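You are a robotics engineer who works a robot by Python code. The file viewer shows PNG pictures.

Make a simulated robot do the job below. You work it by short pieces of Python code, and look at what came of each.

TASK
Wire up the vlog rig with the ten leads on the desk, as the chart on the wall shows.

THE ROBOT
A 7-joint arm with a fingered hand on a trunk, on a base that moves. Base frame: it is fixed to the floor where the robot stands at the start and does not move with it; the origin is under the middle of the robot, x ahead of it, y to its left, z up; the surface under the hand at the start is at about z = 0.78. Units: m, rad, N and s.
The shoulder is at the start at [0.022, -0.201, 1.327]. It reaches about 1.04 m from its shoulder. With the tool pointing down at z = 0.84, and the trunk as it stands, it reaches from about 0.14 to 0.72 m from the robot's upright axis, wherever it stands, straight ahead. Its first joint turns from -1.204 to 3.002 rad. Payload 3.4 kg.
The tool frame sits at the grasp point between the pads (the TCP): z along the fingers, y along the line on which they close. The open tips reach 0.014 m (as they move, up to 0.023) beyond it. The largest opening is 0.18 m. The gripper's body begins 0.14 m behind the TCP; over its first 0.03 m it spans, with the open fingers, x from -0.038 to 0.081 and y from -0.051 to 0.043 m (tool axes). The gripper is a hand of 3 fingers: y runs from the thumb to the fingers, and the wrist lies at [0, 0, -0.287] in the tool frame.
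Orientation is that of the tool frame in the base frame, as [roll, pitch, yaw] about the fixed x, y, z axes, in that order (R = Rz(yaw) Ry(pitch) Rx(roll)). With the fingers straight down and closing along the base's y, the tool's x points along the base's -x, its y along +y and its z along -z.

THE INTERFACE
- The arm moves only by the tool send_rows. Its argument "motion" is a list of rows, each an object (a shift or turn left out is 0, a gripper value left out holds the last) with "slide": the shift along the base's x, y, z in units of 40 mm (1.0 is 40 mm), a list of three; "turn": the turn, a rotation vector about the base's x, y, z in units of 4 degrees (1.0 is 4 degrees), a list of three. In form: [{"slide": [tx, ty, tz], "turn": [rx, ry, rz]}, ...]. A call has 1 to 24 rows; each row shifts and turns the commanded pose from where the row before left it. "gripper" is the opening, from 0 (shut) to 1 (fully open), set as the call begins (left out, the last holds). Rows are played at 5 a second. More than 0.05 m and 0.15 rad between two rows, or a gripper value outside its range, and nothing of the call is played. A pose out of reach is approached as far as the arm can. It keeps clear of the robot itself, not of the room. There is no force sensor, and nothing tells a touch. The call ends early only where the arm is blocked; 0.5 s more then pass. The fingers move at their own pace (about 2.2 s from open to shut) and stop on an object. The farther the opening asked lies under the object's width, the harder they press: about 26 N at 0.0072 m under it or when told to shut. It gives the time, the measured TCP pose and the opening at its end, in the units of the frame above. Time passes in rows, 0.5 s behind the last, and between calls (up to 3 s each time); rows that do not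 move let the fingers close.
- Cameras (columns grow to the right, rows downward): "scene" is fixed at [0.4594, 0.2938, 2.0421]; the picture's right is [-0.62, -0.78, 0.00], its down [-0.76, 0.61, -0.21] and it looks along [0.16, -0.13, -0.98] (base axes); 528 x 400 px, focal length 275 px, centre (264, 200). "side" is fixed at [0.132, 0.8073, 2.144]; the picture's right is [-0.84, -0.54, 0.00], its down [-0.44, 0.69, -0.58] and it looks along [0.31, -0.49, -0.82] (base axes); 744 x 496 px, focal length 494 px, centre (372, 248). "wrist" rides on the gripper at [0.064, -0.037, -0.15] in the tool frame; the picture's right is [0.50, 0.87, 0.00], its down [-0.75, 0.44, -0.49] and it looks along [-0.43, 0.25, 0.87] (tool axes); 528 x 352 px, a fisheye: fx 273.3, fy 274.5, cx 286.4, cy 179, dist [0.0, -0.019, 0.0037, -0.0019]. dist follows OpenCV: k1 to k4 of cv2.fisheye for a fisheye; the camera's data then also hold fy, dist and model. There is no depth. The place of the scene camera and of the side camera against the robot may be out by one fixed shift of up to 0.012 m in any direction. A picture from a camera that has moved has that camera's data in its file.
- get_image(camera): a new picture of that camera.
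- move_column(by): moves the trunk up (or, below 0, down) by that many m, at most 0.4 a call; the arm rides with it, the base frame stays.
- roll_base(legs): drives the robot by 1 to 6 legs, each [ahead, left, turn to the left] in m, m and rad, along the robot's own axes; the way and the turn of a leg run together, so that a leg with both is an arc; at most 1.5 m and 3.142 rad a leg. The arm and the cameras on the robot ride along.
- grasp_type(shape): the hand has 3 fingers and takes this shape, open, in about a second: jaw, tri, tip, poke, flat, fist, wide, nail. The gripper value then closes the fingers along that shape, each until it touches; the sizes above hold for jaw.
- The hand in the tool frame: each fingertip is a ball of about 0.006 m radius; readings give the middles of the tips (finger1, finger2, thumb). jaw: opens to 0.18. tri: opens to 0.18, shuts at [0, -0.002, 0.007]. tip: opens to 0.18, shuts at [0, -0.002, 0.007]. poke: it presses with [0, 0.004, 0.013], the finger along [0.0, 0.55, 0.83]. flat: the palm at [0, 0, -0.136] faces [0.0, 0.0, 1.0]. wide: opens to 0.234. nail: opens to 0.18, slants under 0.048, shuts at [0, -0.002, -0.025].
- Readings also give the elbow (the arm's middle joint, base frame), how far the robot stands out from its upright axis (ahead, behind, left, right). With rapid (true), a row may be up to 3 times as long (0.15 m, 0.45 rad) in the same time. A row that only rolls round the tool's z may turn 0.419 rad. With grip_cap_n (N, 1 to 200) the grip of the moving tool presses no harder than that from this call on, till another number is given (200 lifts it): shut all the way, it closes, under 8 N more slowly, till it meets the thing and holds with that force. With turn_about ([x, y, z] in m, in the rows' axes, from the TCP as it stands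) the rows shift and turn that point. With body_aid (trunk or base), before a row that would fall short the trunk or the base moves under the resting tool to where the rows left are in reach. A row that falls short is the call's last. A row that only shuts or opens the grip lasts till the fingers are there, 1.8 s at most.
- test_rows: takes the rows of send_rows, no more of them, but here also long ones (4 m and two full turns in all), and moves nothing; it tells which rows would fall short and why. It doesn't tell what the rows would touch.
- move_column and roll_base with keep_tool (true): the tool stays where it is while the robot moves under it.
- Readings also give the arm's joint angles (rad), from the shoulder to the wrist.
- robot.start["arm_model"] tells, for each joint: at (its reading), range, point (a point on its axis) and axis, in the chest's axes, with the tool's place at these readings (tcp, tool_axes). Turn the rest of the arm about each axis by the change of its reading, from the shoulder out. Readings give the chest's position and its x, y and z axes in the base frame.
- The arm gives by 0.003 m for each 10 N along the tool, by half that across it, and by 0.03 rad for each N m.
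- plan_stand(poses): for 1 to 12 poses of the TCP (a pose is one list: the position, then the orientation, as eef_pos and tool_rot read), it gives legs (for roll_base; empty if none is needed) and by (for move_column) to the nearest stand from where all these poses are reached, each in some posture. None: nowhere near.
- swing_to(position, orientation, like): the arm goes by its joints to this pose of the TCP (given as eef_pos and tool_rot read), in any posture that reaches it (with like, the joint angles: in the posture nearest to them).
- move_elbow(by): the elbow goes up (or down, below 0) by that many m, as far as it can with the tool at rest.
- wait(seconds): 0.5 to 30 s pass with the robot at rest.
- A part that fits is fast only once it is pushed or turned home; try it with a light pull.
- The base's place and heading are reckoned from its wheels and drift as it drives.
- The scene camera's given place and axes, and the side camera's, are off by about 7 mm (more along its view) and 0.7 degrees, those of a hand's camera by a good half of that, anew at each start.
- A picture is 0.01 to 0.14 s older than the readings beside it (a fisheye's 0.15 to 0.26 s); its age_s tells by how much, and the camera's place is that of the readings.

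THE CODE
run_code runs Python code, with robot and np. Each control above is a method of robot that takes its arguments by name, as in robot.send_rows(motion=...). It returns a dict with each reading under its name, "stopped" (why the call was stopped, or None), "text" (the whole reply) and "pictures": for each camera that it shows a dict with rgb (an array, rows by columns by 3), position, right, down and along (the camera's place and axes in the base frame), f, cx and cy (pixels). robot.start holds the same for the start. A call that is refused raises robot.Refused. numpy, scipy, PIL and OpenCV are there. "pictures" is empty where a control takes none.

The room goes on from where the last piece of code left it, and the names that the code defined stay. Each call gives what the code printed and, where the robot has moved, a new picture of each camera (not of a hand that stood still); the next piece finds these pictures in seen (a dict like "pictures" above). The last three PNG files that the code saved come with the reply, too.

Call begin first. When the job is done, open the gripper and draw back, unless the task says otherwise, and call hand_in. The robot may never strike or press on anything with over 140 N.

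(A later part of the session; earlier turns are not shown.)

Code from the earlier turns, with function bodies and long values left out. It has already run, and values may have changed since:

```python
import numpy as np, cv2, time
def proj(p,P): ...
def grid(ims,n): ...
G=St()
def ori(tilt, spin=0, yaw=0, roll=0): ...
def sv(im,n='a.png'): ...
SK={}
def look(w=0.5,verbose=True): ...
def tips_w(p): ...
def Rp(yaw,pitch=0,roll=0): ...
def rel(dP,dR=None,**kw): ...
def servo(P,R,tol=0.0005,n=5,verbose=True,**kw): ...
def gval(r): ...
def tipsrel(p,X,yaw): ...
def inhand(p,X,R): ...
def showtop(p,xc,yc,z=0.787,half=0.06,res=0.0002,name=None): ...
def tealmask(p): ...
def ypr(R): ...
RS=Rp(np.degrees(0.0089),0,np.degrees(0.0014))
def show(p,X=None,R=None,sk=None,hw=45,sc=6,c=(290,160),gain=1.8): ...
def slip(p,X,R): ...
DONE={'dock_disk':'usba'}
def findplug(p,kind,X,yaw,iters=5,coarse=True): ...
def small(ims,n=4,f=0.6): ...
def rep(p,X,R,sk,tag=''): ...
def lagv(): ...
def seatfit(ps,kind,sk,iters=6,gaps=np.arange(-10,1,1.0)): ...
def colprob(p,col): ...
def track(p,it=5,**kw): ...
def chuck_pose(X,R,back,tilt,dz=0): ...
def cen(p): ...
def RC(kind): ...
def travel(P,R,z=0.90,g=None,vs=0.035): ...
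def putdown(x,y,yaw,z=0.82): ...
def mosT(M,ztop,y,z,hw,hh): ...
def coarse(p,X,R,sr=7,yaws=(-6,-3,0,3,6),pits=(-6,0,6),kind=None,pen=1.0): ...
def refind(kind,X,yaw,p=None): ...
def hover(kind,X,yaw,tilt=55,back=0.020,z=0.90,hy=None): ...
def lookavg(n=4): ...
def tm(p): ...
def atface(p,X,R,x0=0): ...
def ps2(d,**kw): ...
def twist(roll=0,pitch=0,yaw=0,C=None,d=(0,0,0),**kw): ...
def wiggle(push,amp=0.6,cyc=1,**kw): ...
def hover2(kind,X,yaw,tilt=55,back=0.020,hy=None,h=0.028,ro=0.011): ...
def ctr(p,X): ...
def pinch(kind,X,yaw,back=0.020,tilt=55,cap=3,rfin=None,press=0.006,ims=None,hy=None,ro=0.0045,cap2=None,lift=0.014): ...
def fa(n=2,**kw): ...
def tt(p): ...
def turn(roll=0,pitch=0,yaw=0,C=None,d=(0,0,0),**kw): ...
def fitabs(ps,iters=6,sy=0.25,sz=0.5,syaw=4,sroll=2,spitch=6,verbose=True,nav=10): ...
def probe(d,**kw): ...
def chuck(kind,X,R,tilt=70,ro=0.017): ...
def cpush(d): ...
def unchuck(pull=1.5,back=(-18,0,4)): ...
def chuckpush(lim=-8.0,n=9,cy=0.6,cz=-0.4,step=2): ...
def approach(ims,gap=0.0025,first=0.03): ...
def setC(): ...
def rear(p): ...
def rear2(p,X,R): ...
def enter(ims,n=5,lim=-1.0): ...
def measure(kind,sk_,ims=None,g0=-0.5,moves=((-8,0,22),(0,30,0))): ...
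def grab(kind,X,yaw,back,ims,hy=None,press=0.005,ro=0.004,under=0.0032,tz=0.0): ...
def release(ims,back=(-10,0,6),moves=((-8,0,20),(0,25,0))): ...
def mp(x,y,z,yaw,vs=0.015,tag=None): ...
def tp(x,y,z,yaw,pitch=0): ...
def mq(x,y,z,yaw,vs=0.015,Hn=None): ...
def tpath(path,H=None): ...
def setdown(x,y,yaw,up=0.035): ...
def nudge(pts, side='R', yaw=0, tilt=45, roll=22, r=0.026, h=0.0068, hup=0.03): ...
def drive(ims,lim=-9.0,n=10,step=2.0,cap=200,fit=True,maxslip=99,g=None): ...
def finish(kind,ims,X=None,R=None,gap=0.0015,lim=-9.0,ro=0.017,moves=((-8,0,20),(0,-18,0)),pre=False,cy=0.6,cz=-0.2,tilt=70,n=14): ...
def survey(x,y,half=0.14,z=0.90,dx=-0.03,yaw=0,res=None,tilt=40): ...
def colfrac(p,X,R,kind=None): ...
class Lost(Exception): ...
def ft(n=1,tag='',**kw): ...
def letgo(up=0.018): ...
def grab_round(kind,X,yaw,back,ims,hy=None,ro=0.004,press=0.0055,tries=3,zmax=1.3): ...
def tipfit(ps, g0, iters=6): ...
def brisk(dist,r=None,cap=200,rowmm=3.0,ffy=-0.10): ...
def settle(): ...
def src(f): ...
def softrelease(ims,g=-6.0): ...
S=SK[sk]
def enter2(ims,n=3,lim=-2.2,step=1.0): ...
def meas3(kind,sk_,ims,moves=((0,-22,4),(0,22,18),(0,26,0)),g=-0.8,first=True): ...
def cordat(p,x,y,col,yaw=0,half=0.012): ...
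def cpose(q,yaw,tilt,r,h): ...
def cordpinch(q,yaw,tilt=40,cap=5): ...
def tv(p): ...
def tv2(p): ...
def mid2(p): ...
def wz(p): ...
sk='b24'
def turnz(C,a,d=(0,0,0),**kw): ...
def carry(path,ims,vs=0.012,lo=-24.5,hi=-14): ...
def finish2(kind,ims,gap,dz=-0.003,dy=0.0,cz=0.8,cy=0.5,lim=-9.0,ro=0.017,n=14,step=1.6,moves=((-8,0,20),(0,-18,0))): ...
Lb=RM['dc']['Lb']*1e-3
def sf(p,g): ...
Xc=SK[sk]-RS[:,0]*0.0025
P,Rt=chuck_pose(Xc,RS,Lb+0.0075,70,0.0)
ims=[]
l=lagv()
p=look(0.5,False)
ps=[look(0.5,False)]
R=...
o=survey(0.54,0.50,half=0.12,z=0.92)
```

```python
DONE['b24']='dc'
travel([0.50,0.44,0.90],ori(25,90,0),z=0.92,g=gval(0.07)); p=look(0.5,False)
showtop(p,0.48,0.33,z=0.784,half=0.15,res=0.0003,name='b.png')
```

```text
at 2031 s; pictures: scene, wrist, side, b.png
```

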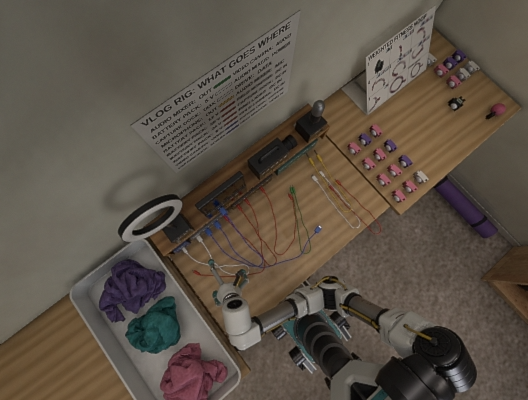

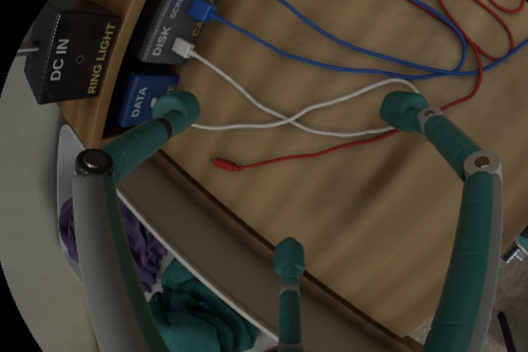

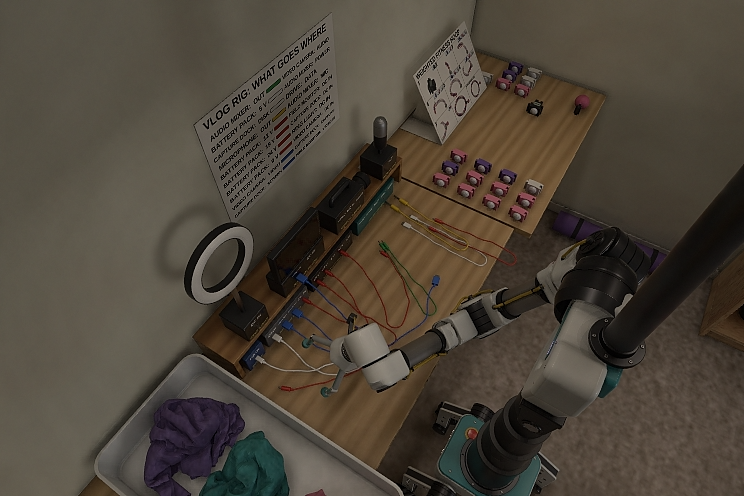

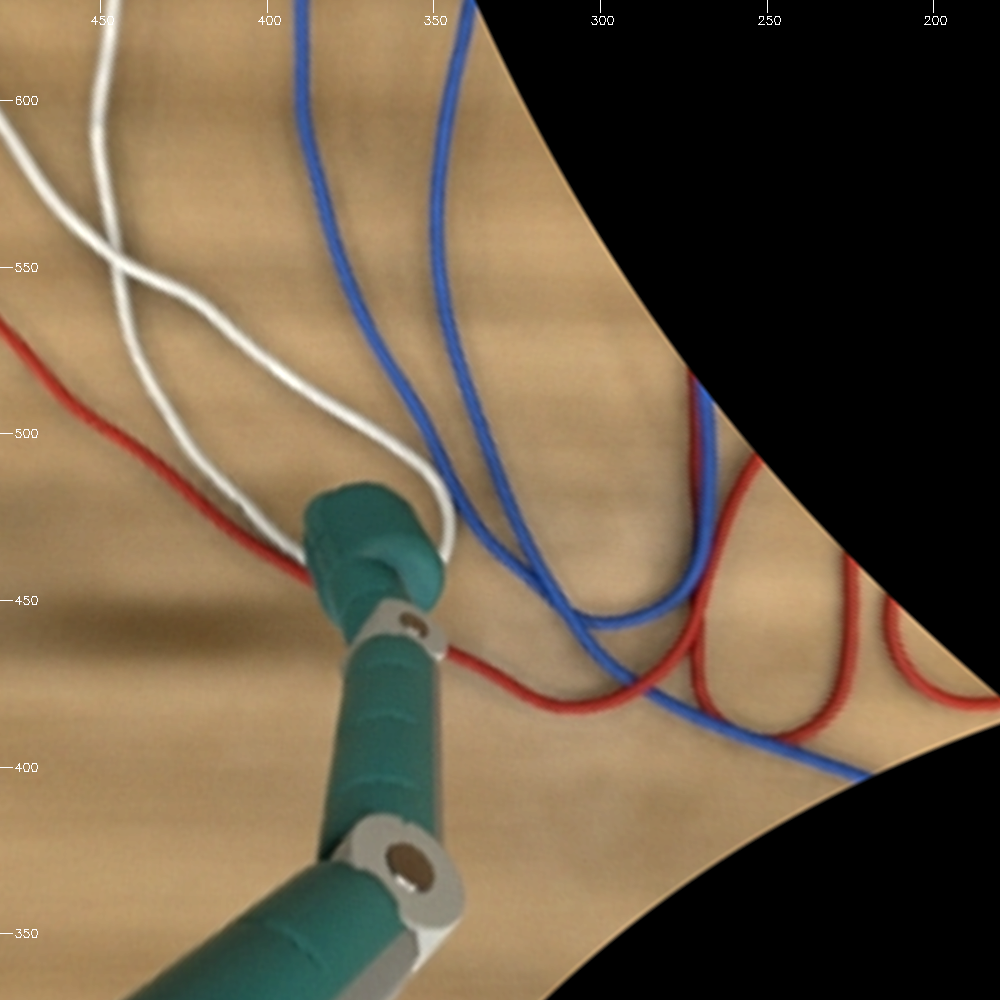

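```python
sk='ring_dc'; ims=[]
X,yaw=hover('dc',[0.603,0.539],20,back=0.0205,z=0.88)
p,X,R=grab_round('dc',X,yaw,0.0205,ims)
p,X,R,t=settle(); ims.append(show(p,X,R))
S=SK[sk]; print(S, tpath([(0.585,0.51,0.85,20),(0.58,0.47,0.91,18),(0.63,0.465,0.935,10),(S[0]-0.03,S[1],S[2],0),(S[0]+0.005,S[1],S[2],0)]))
small(ims,4,0.7)
```

```text
found [603.6 538.7 787.3] 22.9 cost 0.11 nlm 3
down [[-21.2, -13.1, 2.3], [-21.7, 15.4, 2.7], [-7.5, 0.9, 22.8]]
shut 0.0125 [[-20.4, -10.5, 0.9], [-19.9, 10.8, 0.2], [-13.9, 1.3, 11.5]] [ 0.56 -0.4  -0.  ] 0.8 lag [ 0.  -0.7  0.4]
poor grip, again
found [604.2 538.8 787.3] 23.0 cost 0.17 nlm 2
down [[-21.6, -13.6, 3.5], [-21.8, 15.2, 1.7], [-7.2, 0.7, 21.7]]
shut 0.013 [[-20.4, -9.5, 0.6], [-19.9, 11.0, 0.4], [-12.9, -0.6, 11.0]] [0.18 0.94 0.  ] 1.5 lag [ 0. -0.  0.]
poor grip, again
found [605.  538.8 787.3] 23.5 cost 0.16 nlm 2
down [[-21.7, -13.7, 1.3], [-22.4, 15.6, 0.9], [-8.0, 0.5, 21.3]]
shut 0.0147 [[-21.3, -10.0, 1.0], [-20.8, 11.0, 0.6], [-13.1, -0.1, 12.0]] [-0.03  1.15  0.  ] 2.6 lag [-0.9 -0.4 -0.1]
poor grip, again
found [604.6 539.3 787.3] 24.7 cost 0.16 nlm 2
Traceback (most recent call last):
  File "code240", line 3, in <module>
    p,X,R=grab_round('dc',X,yaw,0.0205,ims)
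          ~~~~~~~~~~^^^^^^^^^^^^^^^^^^^^^^^
  File "code167", line 13, in grab_round
    raise Lost('no good grip')
Lost: no good grip
at 2074 s; pictures: scene, wrist, side
```

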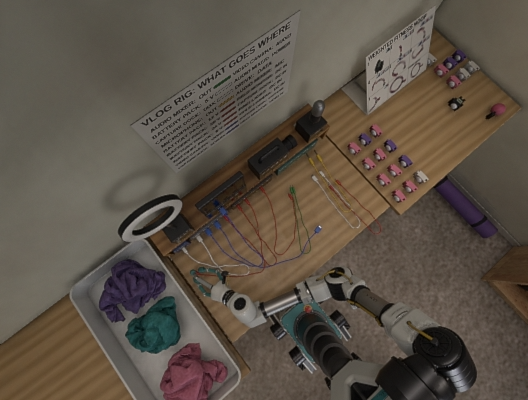

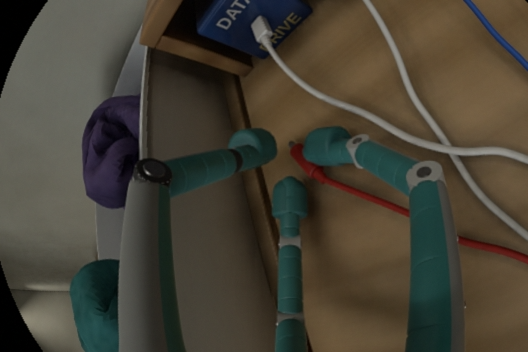

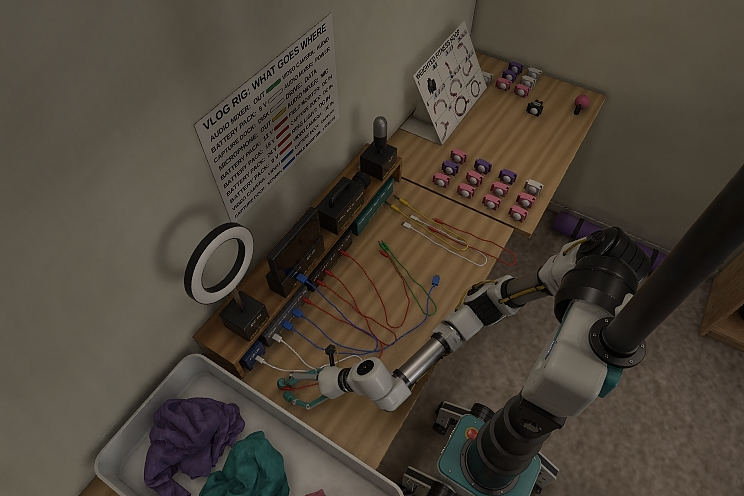

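```python
def grab_round(kind,X,yaw,back,ims,hy=None,ro=0.004,press=0.0055,tries=2,zmax=1.4):
    cmd=2*(RC(kind)-0.001-0.006)
    for k in range(tries):
        Xf,Rf=pinch(kind,X,yaw,back=back,cap=3,ims=ims if k==0 else None,press=press,lift=0,ro=ro,hy=hy); tr=G.tr
        if G.r['width']>cmd+0.0009 or tr[2,2]<12:
            rel([0,0,0],grip_cap_n=8,hold=2); rel([0,0,0],grip_cap_n=3,hold=1); p=look(0.5,False)
            Xf,yf=findplug(p,kind,Xf,ypr(Rf)[0],coarse=False); Rf=Rp(yf); tr=np.array(tipsrel(p,Xf,yf)); print('firm',G.r['width'],tr.tolist()); G.H=inhand(p,Xf,Rf); G.ft=[[],[],[]]
        good=abs(tr[0,2]-tr[1,2])<1.7 and tr[:2,2].mean()<zmax and tr[2,2]>11.5
        if good:
            rel([0,0,0.008],vs=0.004); G.tz=0.3; G.ty=0.7; p=look(0.5,False); Xh,Rh=track(p,5); rep(p,Xh,Rh,sk,'lifted'); t=np.array(tipsrel(p,Xh,ypr(Rh)[0])); print(t.tolist(),'col',colfrac(p,Xh,Rh),'w',G.r['width'])
            ims.append(show(p,Xh,Rh))
            if abs(t[0,2]-t[1,2])<2.0 and t[:2,2].mean()<1.5 and colfrac(p,Xh,Rh)>0.5: return p,Xh,Rh
            rel([0,0,-0.006],vs=0.004)
        print('poor grip, again'); letgo(); X,yaw=refind(kind,Xf,ypr(Rf)[0])
    raise Lost('no good grip')
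ims=[]
X,yaw=refind('dc',[0.6046,0.5393],24.7)
p,X,R=grab_round('dc',X,yaw,0.0212,ims)
p,X,R,t=settle(); ims.append(show(p,X,R))
S=SK[sk]; print(S, tpath([(0.585,0.51,0.85,20),(0.58,0.47,0.91,18),(0.63,0.465,0.935,10),(S[0]-0.03,S[1],S[2],0),(S[0]+0.005,S[1],S[2],0)]))
small(ims,4,0.7)
```

```text
found [604.7 539.3 787.3] 24.6 cost 0.16 nlm 2
down [[-22.2, -13.2, 2.7], [-19.9, 14.4, 1.5], [-7.1, -0.0, 21.6]]
shut 0.0135 [[-21.1, -10.7, 0.7], [-20.5, 10.5, 1.0], [-13.7, -0.3, 13.5]] [1.72 0.54 0.  ] 1.2 lag [0.5 0.4 0.8]
firm 0.0127 [[-21.8, -10.0, 1.8], [-21.1, 11.1, 1.1], [-13.9, 0.4, 12.7]]
poor grip, again
found [605.3 540.5 787.3] 25.7 cost 0.16 nlm 2
down [[-23.9, -14.3, 3.5], [-23.6, 14.4, 1.8], [-9.6, 0.5, 22.8]]
shut 0.0147 [[-23.4, -9.6, 0.2], [-23.2, 12.9, 0.5], [-15.1, 0.8, 10.6]] [ 0.32 -1.41 -0.  ] 0.3 lag [ 1.  -0.7 -0.4]
firm 0.0131 [[-22.8, -10.3, 1.1], [-22.4, 11.9, -0.2], [-14.8, 0.9, 11.4]]
poor grip, again
found [606.5 540.3 787.3] 25.3 cost 0.17 nlm 2
Traceback (most recent call last):
  File "code241", line 18, in <module>
    p,X,R=grab_round('dc',X,yaw,0.0212,ims)
          ~~~~~~~~~~^^^^^^^^^^^^^^^^^^^^^^^
  File "code241", line 15, in grab_round
    raise Lost('no good grip')
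Lost: no good grip
at 2105 s; pictures: scene, wrist, side
```

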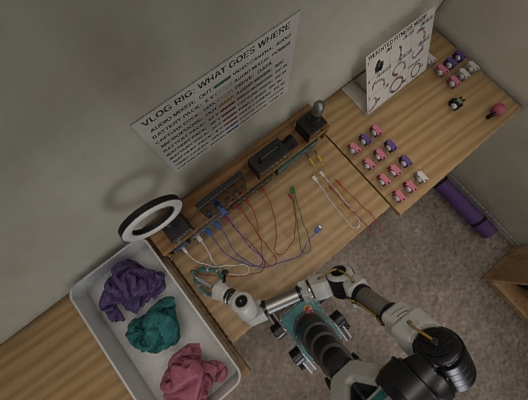

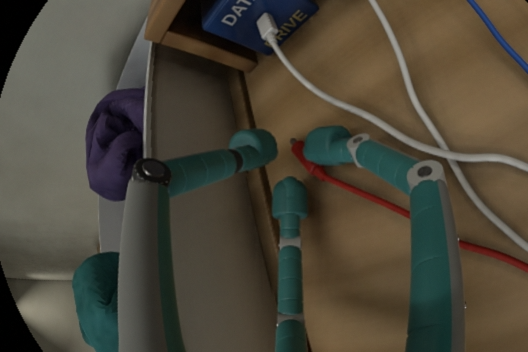

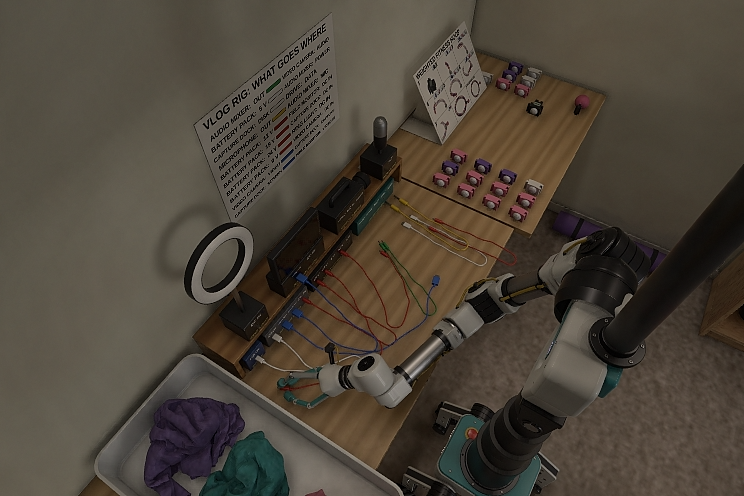

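```python
def grab_round(kind,X,yaw,back,ims,hy=None,ro=0.004,press=0.005,tries=2,zmax=1.5):
    cmd=2*(RC(kind)-0.001-0.006)
    for k in range(tries):
        Xf,Rf=pinch(kind,X,yaw,back=back,cap=3,ims=ims if k==0 else None,press=press,lift=0,ro=ro,hy=hy); tr=G.tr
        good=abs(tr[0,2]-tr[1,2])<1.7 and tr[:2,2].mean()<zmax
        if good:
            rel([0,0,0.003],vs=0.003); print('w',G.r['width'])
            if G.r['width']>cmd+0.0009:
                rel([0,0,0],grip_cap_n=8,hold=2); rel([0,0,0],grip_cap_n=3,hold=1); print('firm w',G.r['width'])
            rel([0,0,0.004],vs=0.004); G.ft=[[],[],[]]; G.tz=0.3; G.ty=0.7; p=look(0.5,False); Xh,Rh=track(p,5); rep(p,Xh,Rh,sk,'lifted'); t=np.array(tipsrel(p,Xh,ypr(Rh)[0])); print(t.tolist(),'col',colfrac(p,Xh,Rh),'w',G.r['width'])
            ims.append(show(p,Xh,Rh))
            if abs(t[0,2]-t[1,2])<2.0 and t[:2,2].mean()<1.6 and colfrac(p,Xh,Rh)>0.5 and abs(ypr(Rh)[1])<9: return p,Xh,Rh
            rel([0,0,-0.005],vs=0.004)
        print('poor grip, again'); letgo(); X,yaw=refind(kind,Xf,ypr(Rf)[0])
    raise Lost('no good grip')
ims=[]
X,yaw=refind('dc',[0.6065,0.5403],25.3)
p,X,R=grab_round('dc',X,yaw,0.021,ims)
p,X,R,t=settle(); ims.append(show(p,X,R))
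S=SK[sk]; print(S, tpath([(0.585,0.51,0.85,20),(0.58,0.47,0.91,18),(0.63,0.465,0.935,10),(S[0]-0.03,S[1],S[2],0),(S[0]+0.005,S[1],S[2],0)]))
small(ims,4,0.7)
```

```text
found [606.5 540.3 787.3] 25.3 cost 0.17 nlm 2
down [[-21.9, -14.0, 0.7], [-22.4, 14.4, 1.4], [-6.9, 1.1, 20.8]]
shut 0.0096 [[-19.9, -10.3, -0.4], [-19.3, 11.2, -0.8], [-11.0, 0.5, 13.9]] [-0.58 -0.05 -0.  ] 0.7 lag [-1.2 -0.7  0.5]
w 0.0111
firm w 0.0091
lifted tip [-101.97   83.03 -139.6 ] ypr [26.7 -0.5 -0.1] mid [-20.8   1.1   1. ] dl -0.01 cost 0.19 nlm 1 t 2120
[[-20.8, -9.1, 1.2], [-20.7, 11.2, 1.0], [-10.8, 0.3, 15.0]] col 1.0 w 0.0104
settled tip [-101.83   81.63 -140.43] ypr [24.5 -1.6 -0.1] mid [-20.3   1.1   0.9] dl 0.01 cost 0.17 nlm 1 t 2121
[[-20.0, -9.0, 1.8], [-20.2, 11.1, 0.5], [-10.4, 0.7, 15.5]] w 0.0098 col 1.0
[0.7176 0.4629 0.9317] every row is in reach
at 2121 s; pictures: scene, wrist, side, a.png
```

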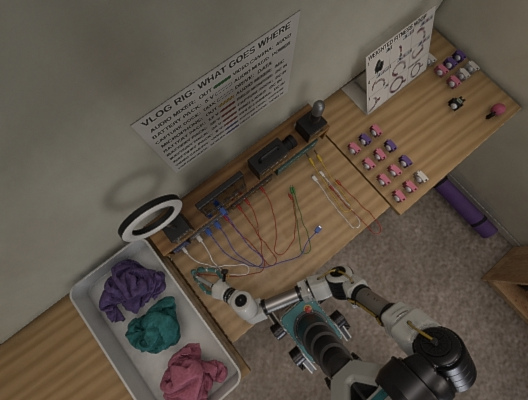

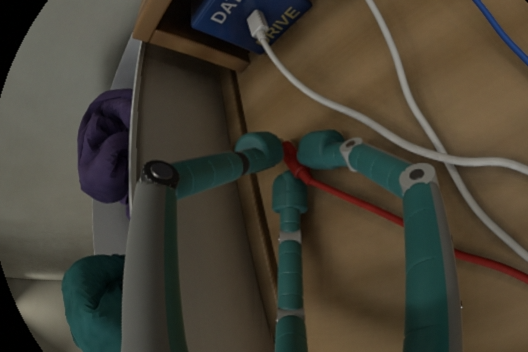

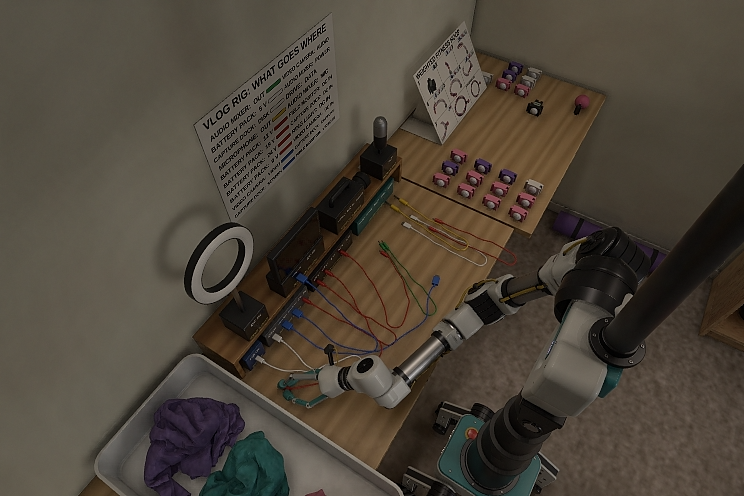

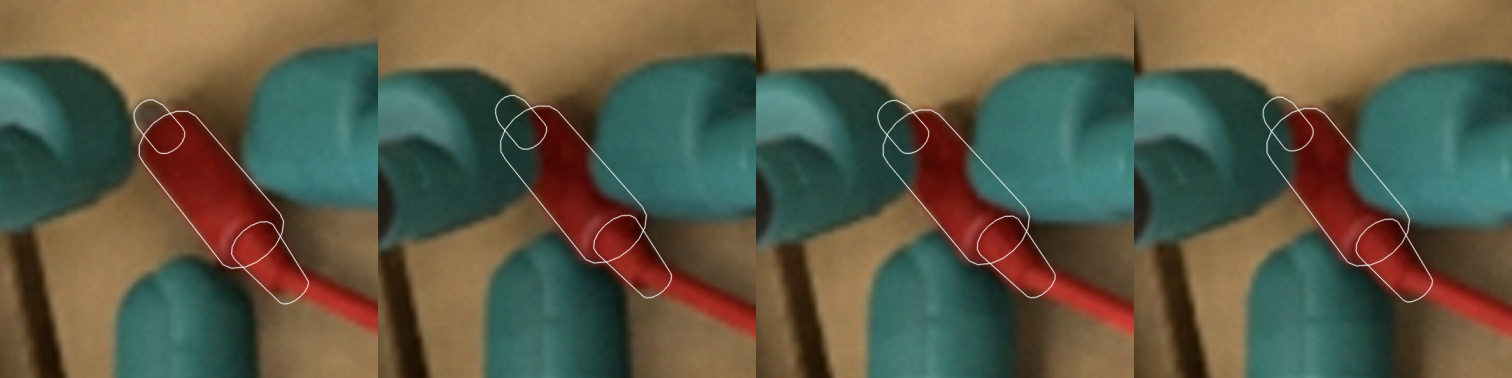

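```python
ims=[]
o=carry([(0.59,0.515,0.84,24),(0.585,0.485,0.89,22),(0.62,0.472,0.925,15),(0.675,0.470,0.945,6)],ims)
print(G.p['sd'])
small(ims,4,0.7)
```

```text
at [590. 517. 840.] [26.5 -4.   0. ] mid [-22.2   0.7   0.7] c 0.25 n 3
at [583. 484. 891.] [21.4  0.8  0. ] mid [-21.    0.5   0. ] c 0.25 n 10
at [621. 470. 923.] [11.6 -5.9  0. ] mid [-20.7   0.7  -1. ] c 0.29 n 15
at [671. 478. 944.] [32.   1.8  0. ] mid [-19.6   1.1   0.3] c 0.91 n 18
CHECK 0.0 [-19.5567   1.0798   0.2611]
[0.1487 0.1057 0.0731]
at 2130 s; pictures: scene, wrist, side, a.png
```

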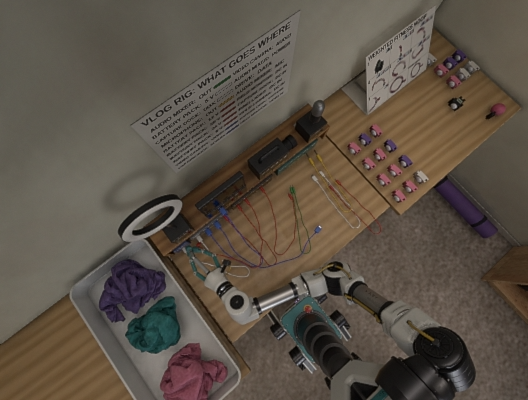

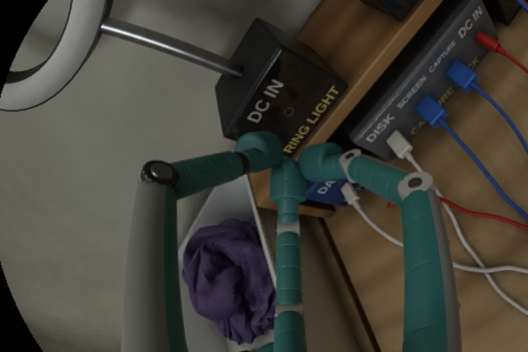

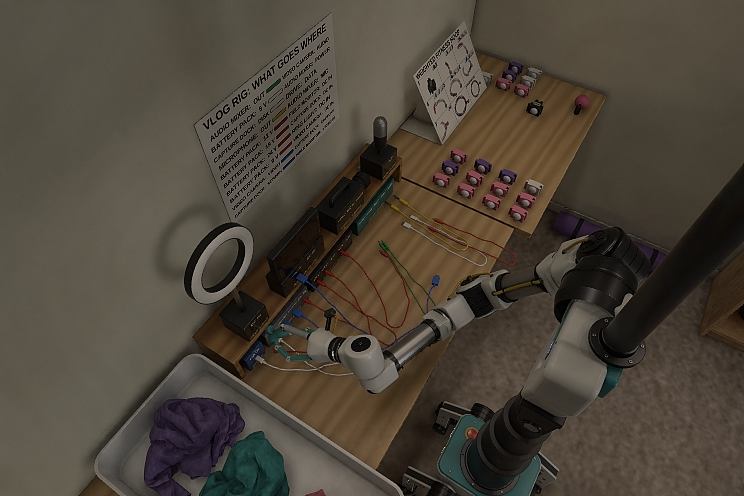

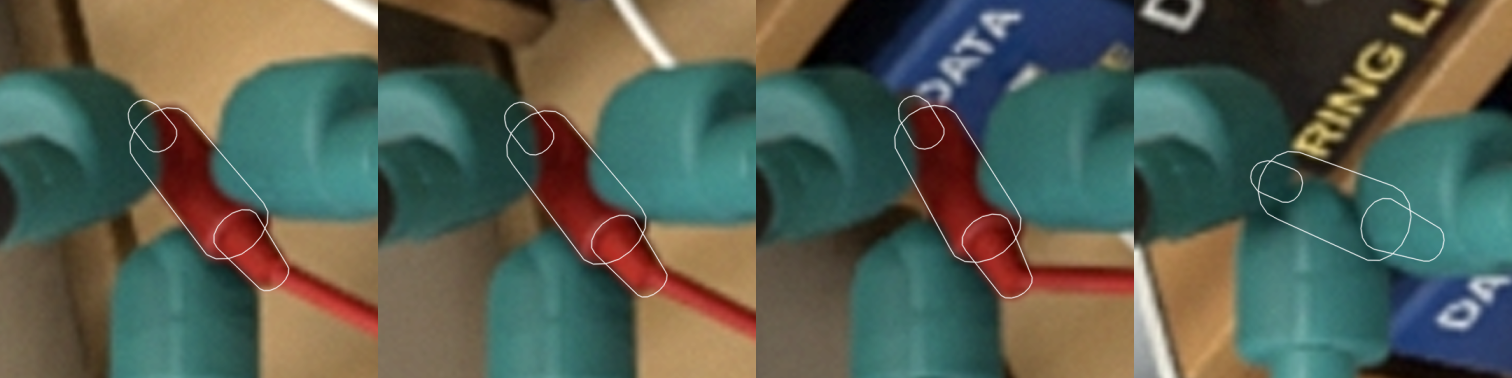

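```python
print(G.r['width'],tt(G.p))
rel([-0.04,0,0.0],vs=0.015,gripper=gval(0.05),grip_cap_n=200); look(0.5,False)
o=survey(0.57,0.45,half=0.12,z=0.90,dx=-0.03); sv(o,'b.png')
```

```text
0.008 [[4.1, 9.6, 5.3], [-3.7, 1.0, 5.3], [0.5, -11.9, 8.1]]
nlm 11 elbow [0.2009, 0.1701, 0.9956]
at 2135 s; pictures: scene, wrist, side, b.png
```

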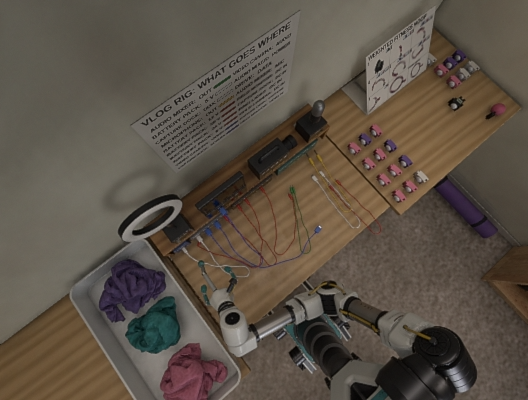

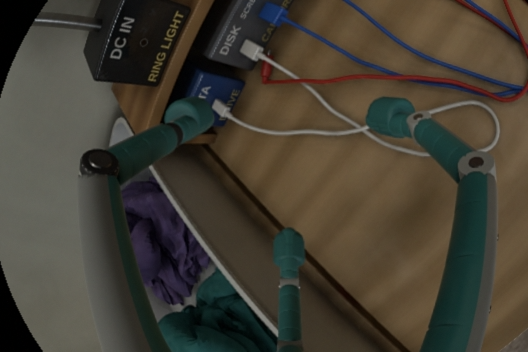

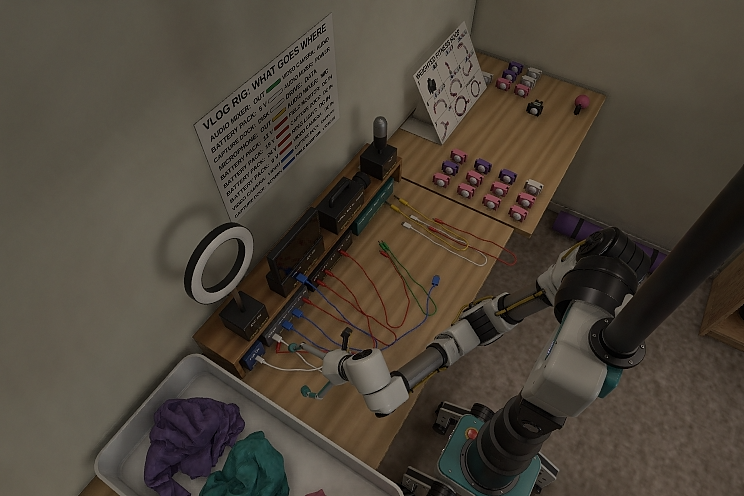

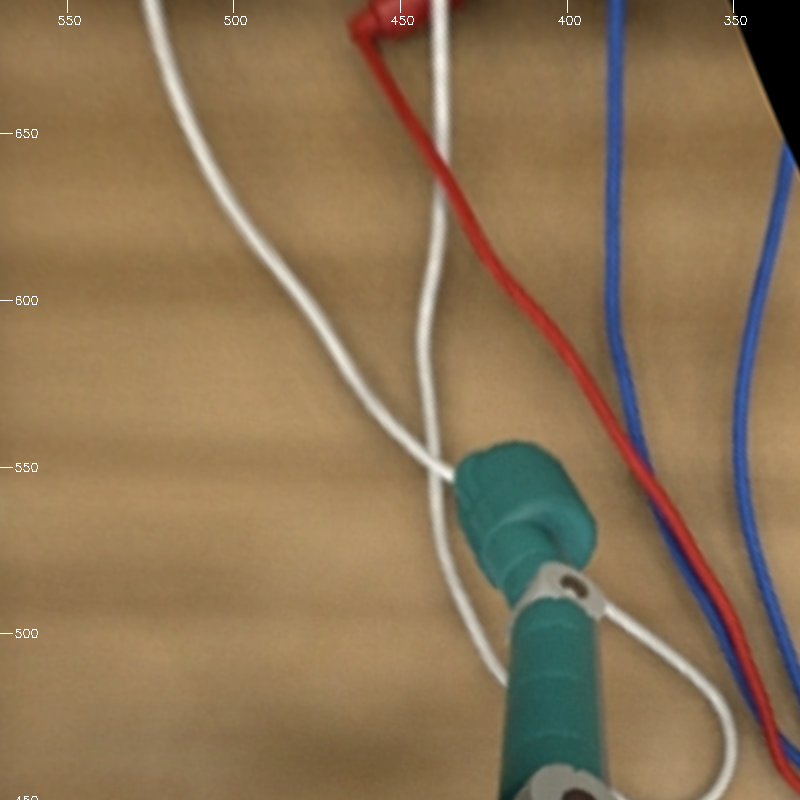

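```python
ims=[]
r=robot.grasp_type(shape='nail'); print(r['text'][:600]); G.r=r
for w in (0.06,0.045,0.03,0.02,0.012,0.006,0.0):
    rel([0,0,0],gripper=w/0.18,hold=3); p=look(0.5,False); print(w,G.r['width'],tt(p),'TCP',np.round(G.r['eef_pos'],4)); ims.append(show(p,hw=90,sc=2,c=(300,170)))
sv(grid(ims,4))
```

```text
t: 2135.6
eef_pos: [0.5394, 0.4703, 0.8988]
tool_rot: [-2.444, -0.001, -1.574]
width: 0.1779
shape: nail
fingertips: [[0.0827, 0.0484, 0.0071], [-0.0827, 0.0482, 0.007], [-0.0006, -0.0959, 0.0068]]
joint angles: [0.468, -0.12, -1.187, 1.637, -0.269, -1.656, -1.991]
elbow: [0.2009, 0.1701, 0.9956]
trunk travel left (down, up): [-0.433, 0.109]
robot x, y, heading: [0.0005, 0.2993, 0.003]
stands out: [0.627, 0.27, 0.268, 0.268]
chest position: [0.0039, 0.295, 1.3266]
chest axes: [[1.0, -0.0018, -0.0091], [0.0018, 1.0, 0.0009], [0.0091, -0.001, 1.0]]
0.06 0.0597 [[31.1, 18.4, -8.6], [-30.7, 17.5, -7.8], [0.4, -35.9, -8.7]] TCP [0.54   0.4695 0.8993]
0.045 0.0442 [[24.4, 13.1, -24.4], [-24.5, 14.8, -23.6], [-0.3, -29.2, -25.1]] TCP [0.5399 0.4696 0.8994]
0.03 0.0301 [[18.0, 9.6, -24.9], [-18.2, 9.3, -25.8], [-0.3, -21.2, -24.4]] TCP [0.5399 0.4696 0.8993]
0.02 0.0197 [[14.0, 8.4, -24.5], [-13.6, 7.9, -25.1], [-0.4, -15.4, -25.3]] TCP [0.5399 0.4696 0.8994]
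0.012 0.0117 [[9.6, 5.8, -24.9], [-9.3, 6.8, -25.2], [0.5, -11.6, -25.1]] TCP [0.5399 0.4696 0.8994]
0.006 0.0059 [[8.1, 5.8, -25.3], [-7.7, 4.4, -24.7], [-0.2, -9.3, -25.1]] TCP [0.5399 0.4696 0.8994]
0.0 0.0 [[4.1, 2.1, -26.7], [-3.8, 2.0, -26.7], [-0.2, -4.2, -26.4]] TCP [0.5399 0.4696 0.8994]
at 2151 s; pictures: scene, wrist, side, a.png
```

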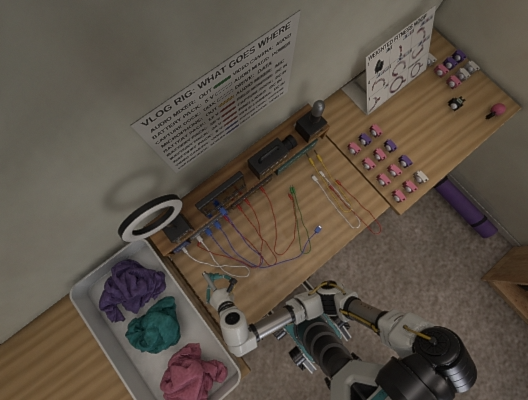

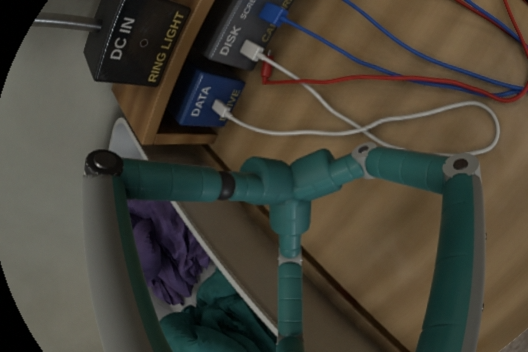

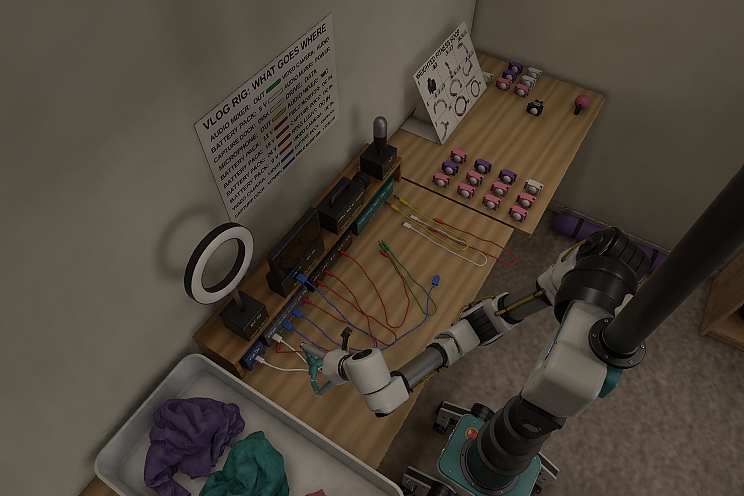

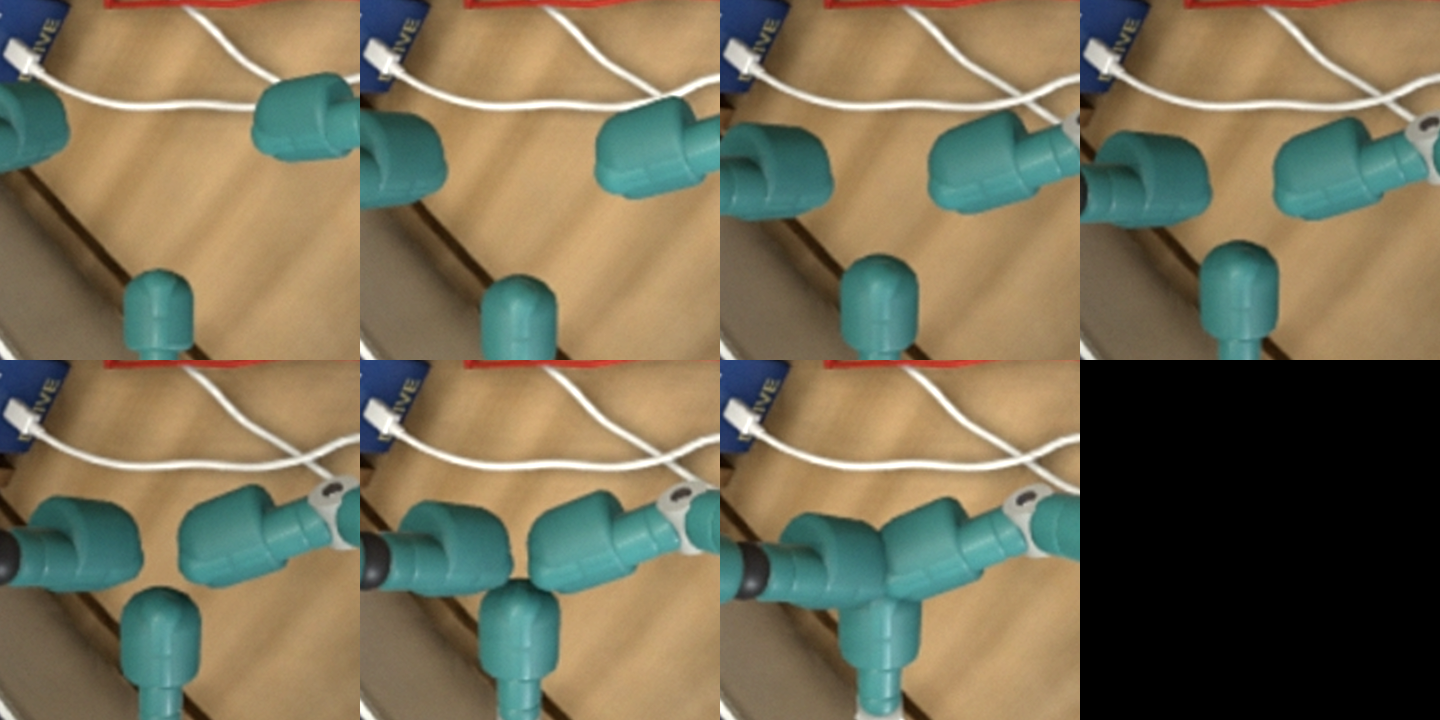

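```python
G.r=robot.grasp_type(shape='jaw'); rel([0,0,0],gripper=gval(0.07),hold=2)
ps=[look(0.5,False)]
rel([0.02,0.045,-0.02],vs=0.015); ps.append(look(0.5,False))
rel([0.0,-0.09,0.01],vs=0.015); ps.append(look(0.5,False))
def tricord(ps,x,y0,col,half=0.02,zr=(0.781,0.83)):
    ys=np.arange(y0-half,y0+half,0.0005); zs=np.arange(zr[0],zr[1],0.0005); Y,Zz=np.meshgrid(ys,zs); pts=np.c_[np.full(Y.size,x),Y.ravel(),Zz.ravel()]; tot=0
    for p in ps:
        S=colprob(p,col).astype(np.float32); S[tealmask(p)>0]=0; S=cv2.GaussianBlur(S,(0,0),1.5); u=proj(p,pts).astype(np.float32)
        tot=tot+cv2.remap(S,u[:,0].reshape(Y.shape),u[:,1].reshape(Y.shape),cv2.INTER_LINEAR)
    j=np.unravel_index(np.argmax(tot),tot.shape); return np.array([x,Y[j],Zz[j]]),tot[j]
for x,y in ((0.56,0.39),(0.58,0.40),(0.60,0.42),(0.615,0.43),(0.63,0.44),(0.645,0.45),(0.66,0.455)):
    a,s=tricord(ps,x,y,'red'); b,s2=tricord(ps,x,0.44,'white'); c,s3=tricord(ps,x,0.387,'blue'); print(np.round(a*1e3,1),round(float(s),1),'white',np.round(b[1:]*1e3,1),'blue',np.round(c[1:]*1e3,1))
sv(grid([show(p,hw=70,sc=4,c=ctr(p,np.array([0.65,0.44,0.79]))) for p in ps],3))
```

```text
[560.  388.  797.5] 2.0 white [450.5 787.5] blue [379.5 789.5]
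[580. 402. 802.] 1.8 white [442.5 788.5] blue [384.5 793.5]
[600.  420.5 806.5] 1.8 white [440.5 792. ] blue [387. 799.]
[615.  429.  806.5] 1.7 white [437.  796.5] blue [387.5 803. ]
[630. 437. 804.] 1.4 white [434.  811.5] blue [387. 810.]
[645.  444.5 799. ] 1.7 white [435.  806.5] blue [387.5 808.5]
[660.  444.  819.5] 2.7 white [434.5 812.5] blue [387. 818.]
at 2159 s; pictures: scene, wrist, side, a.png
```

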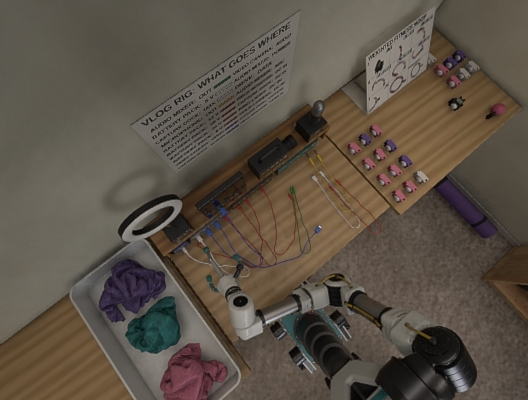

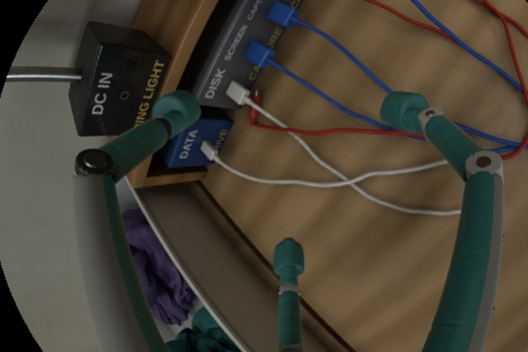

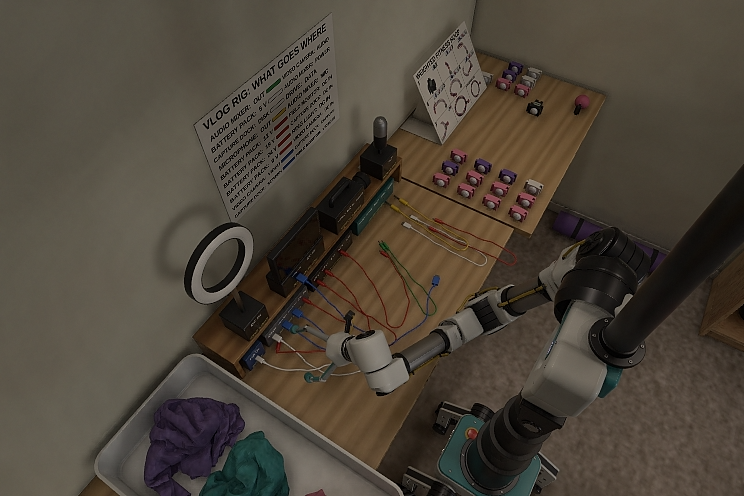

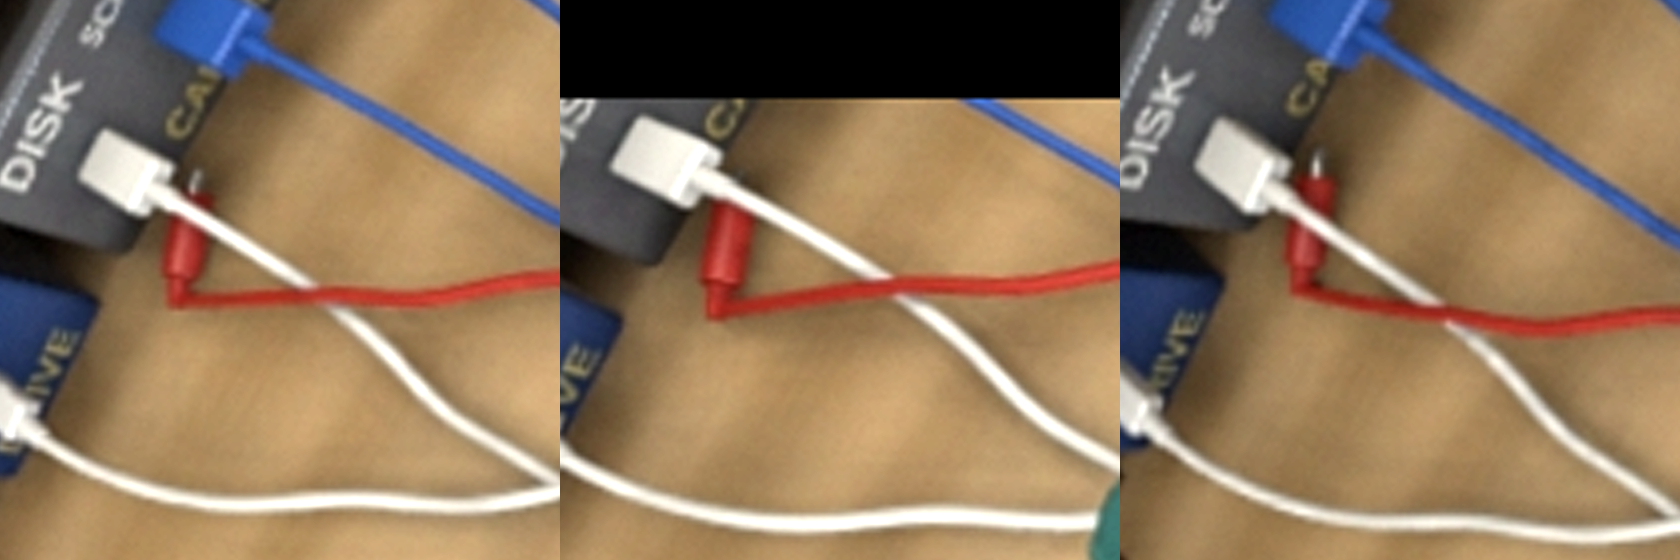

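```python
def chuckat(M,yaw,tilt): 
    R=ori(tilt,90,yaw); return np.array(M)-R@np.array([0,0,0.007]),R
ims=[]
M=np.array([0.597,0.4175,0.8055]); P,R=chuckat(M,30,55); p=G.p
rel(P+[0,0,0.035]-p['Pt'],R@p['Rt'].T,vs=0.012,vr=0.07,gripper=gval(0.016),grip_cap_n=200); p=servo(P+[0,0,0.02],R,0.001,2,False); ims.append(wz(p))
rel([0,0,-0.02],vs=0.005); p=servo(P,R,0.001,2,False); ims.append(wz(p))
rel([0,0,0],gripper=0,grip_cap_n=5,hold=5); p=look(0.5,False); print(G.r['width'],tt(p)); ims.append(wz(p))
small(ims,3,0.9)
```

```text
0.0 [[5.7, 3.9, 8.6], [-6.9, 5.0, 8.9], [0.8, -2.7, 9.0]]
at 2170 s; pictures: scene, wrist, side, a.png
```

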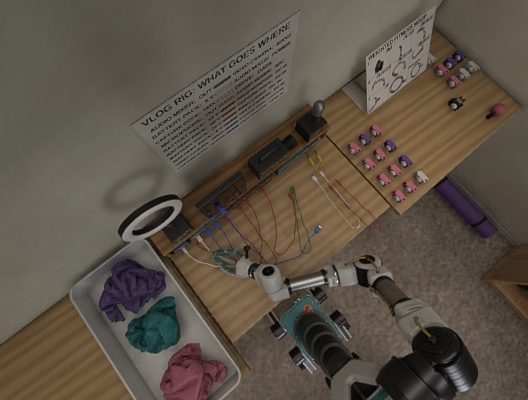

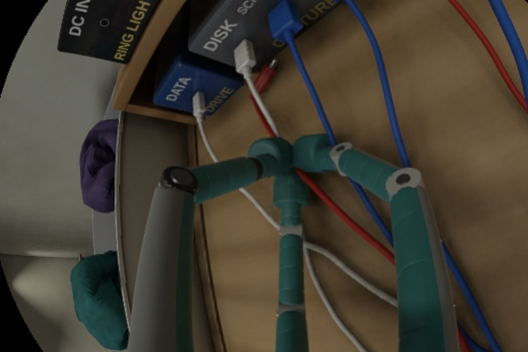

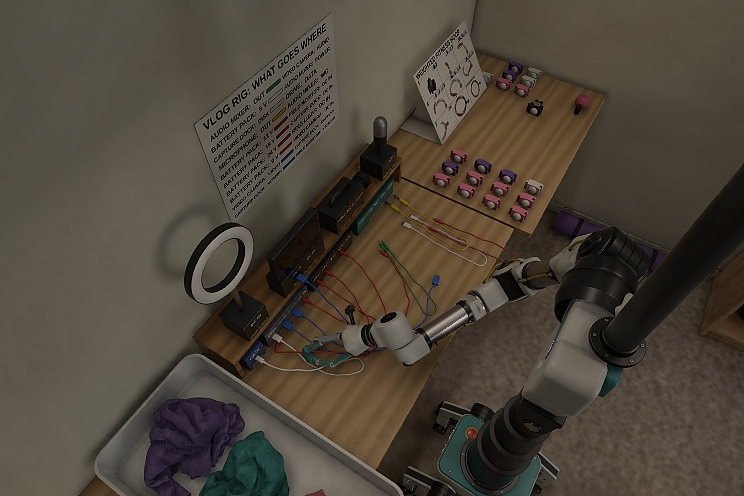

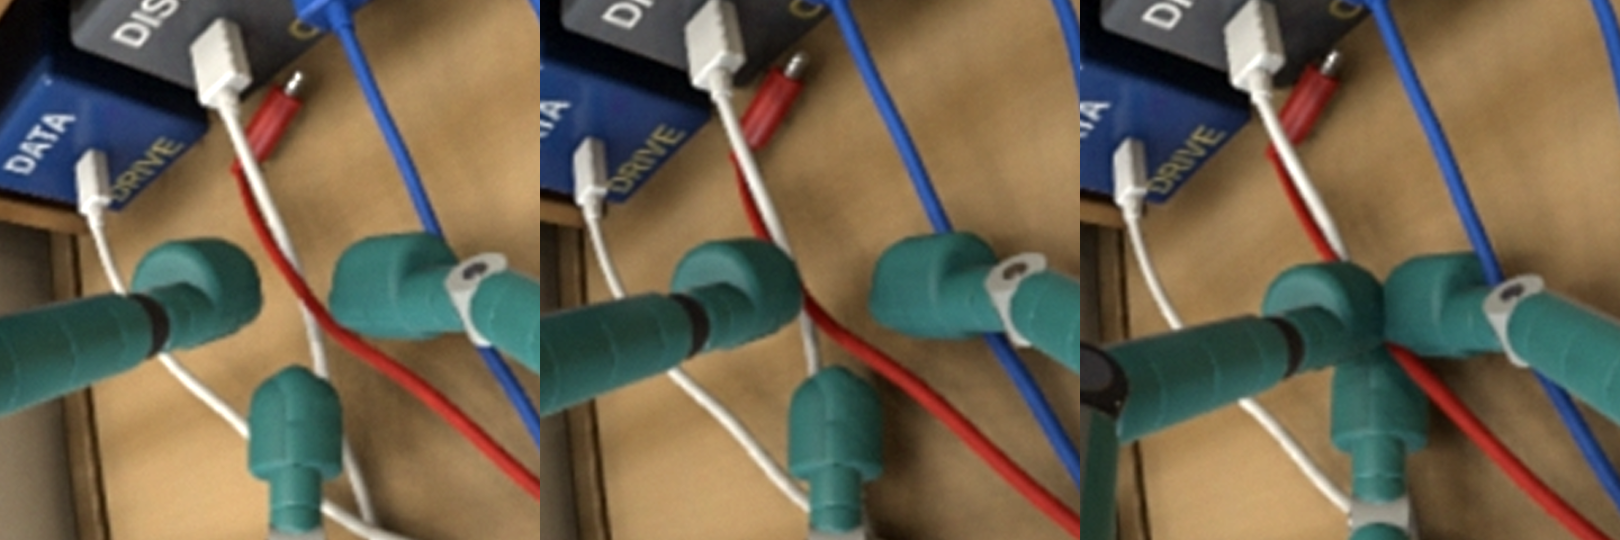

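```python
ims=[]
rel([-0.012,0.022,0.008],vs=0.005); p=look(0.5,False); ims.append(show(p,hw=130,sc=2,c=(270,130)))
rel([-0.025,0.008,0.02],vs=0.006); p=look(0.5,False); ims.append(show(p,hw=130,sc=2,c=(270,130)))
rel([-0.015,0.0,0.04],vs=0.008); p=look(0.5,False); ims.append(show(p,hw=130,sc=2,c=(270,130))); print(np.round(tips_w(p)*1e3))
sv(grid(ims,3))
```

```text
[[548. 443. 869.]
 [541. 453. 868.]
 [549. 449. 874.]]
at 2177 s; pictures: scene, wrist, side, a.png
```

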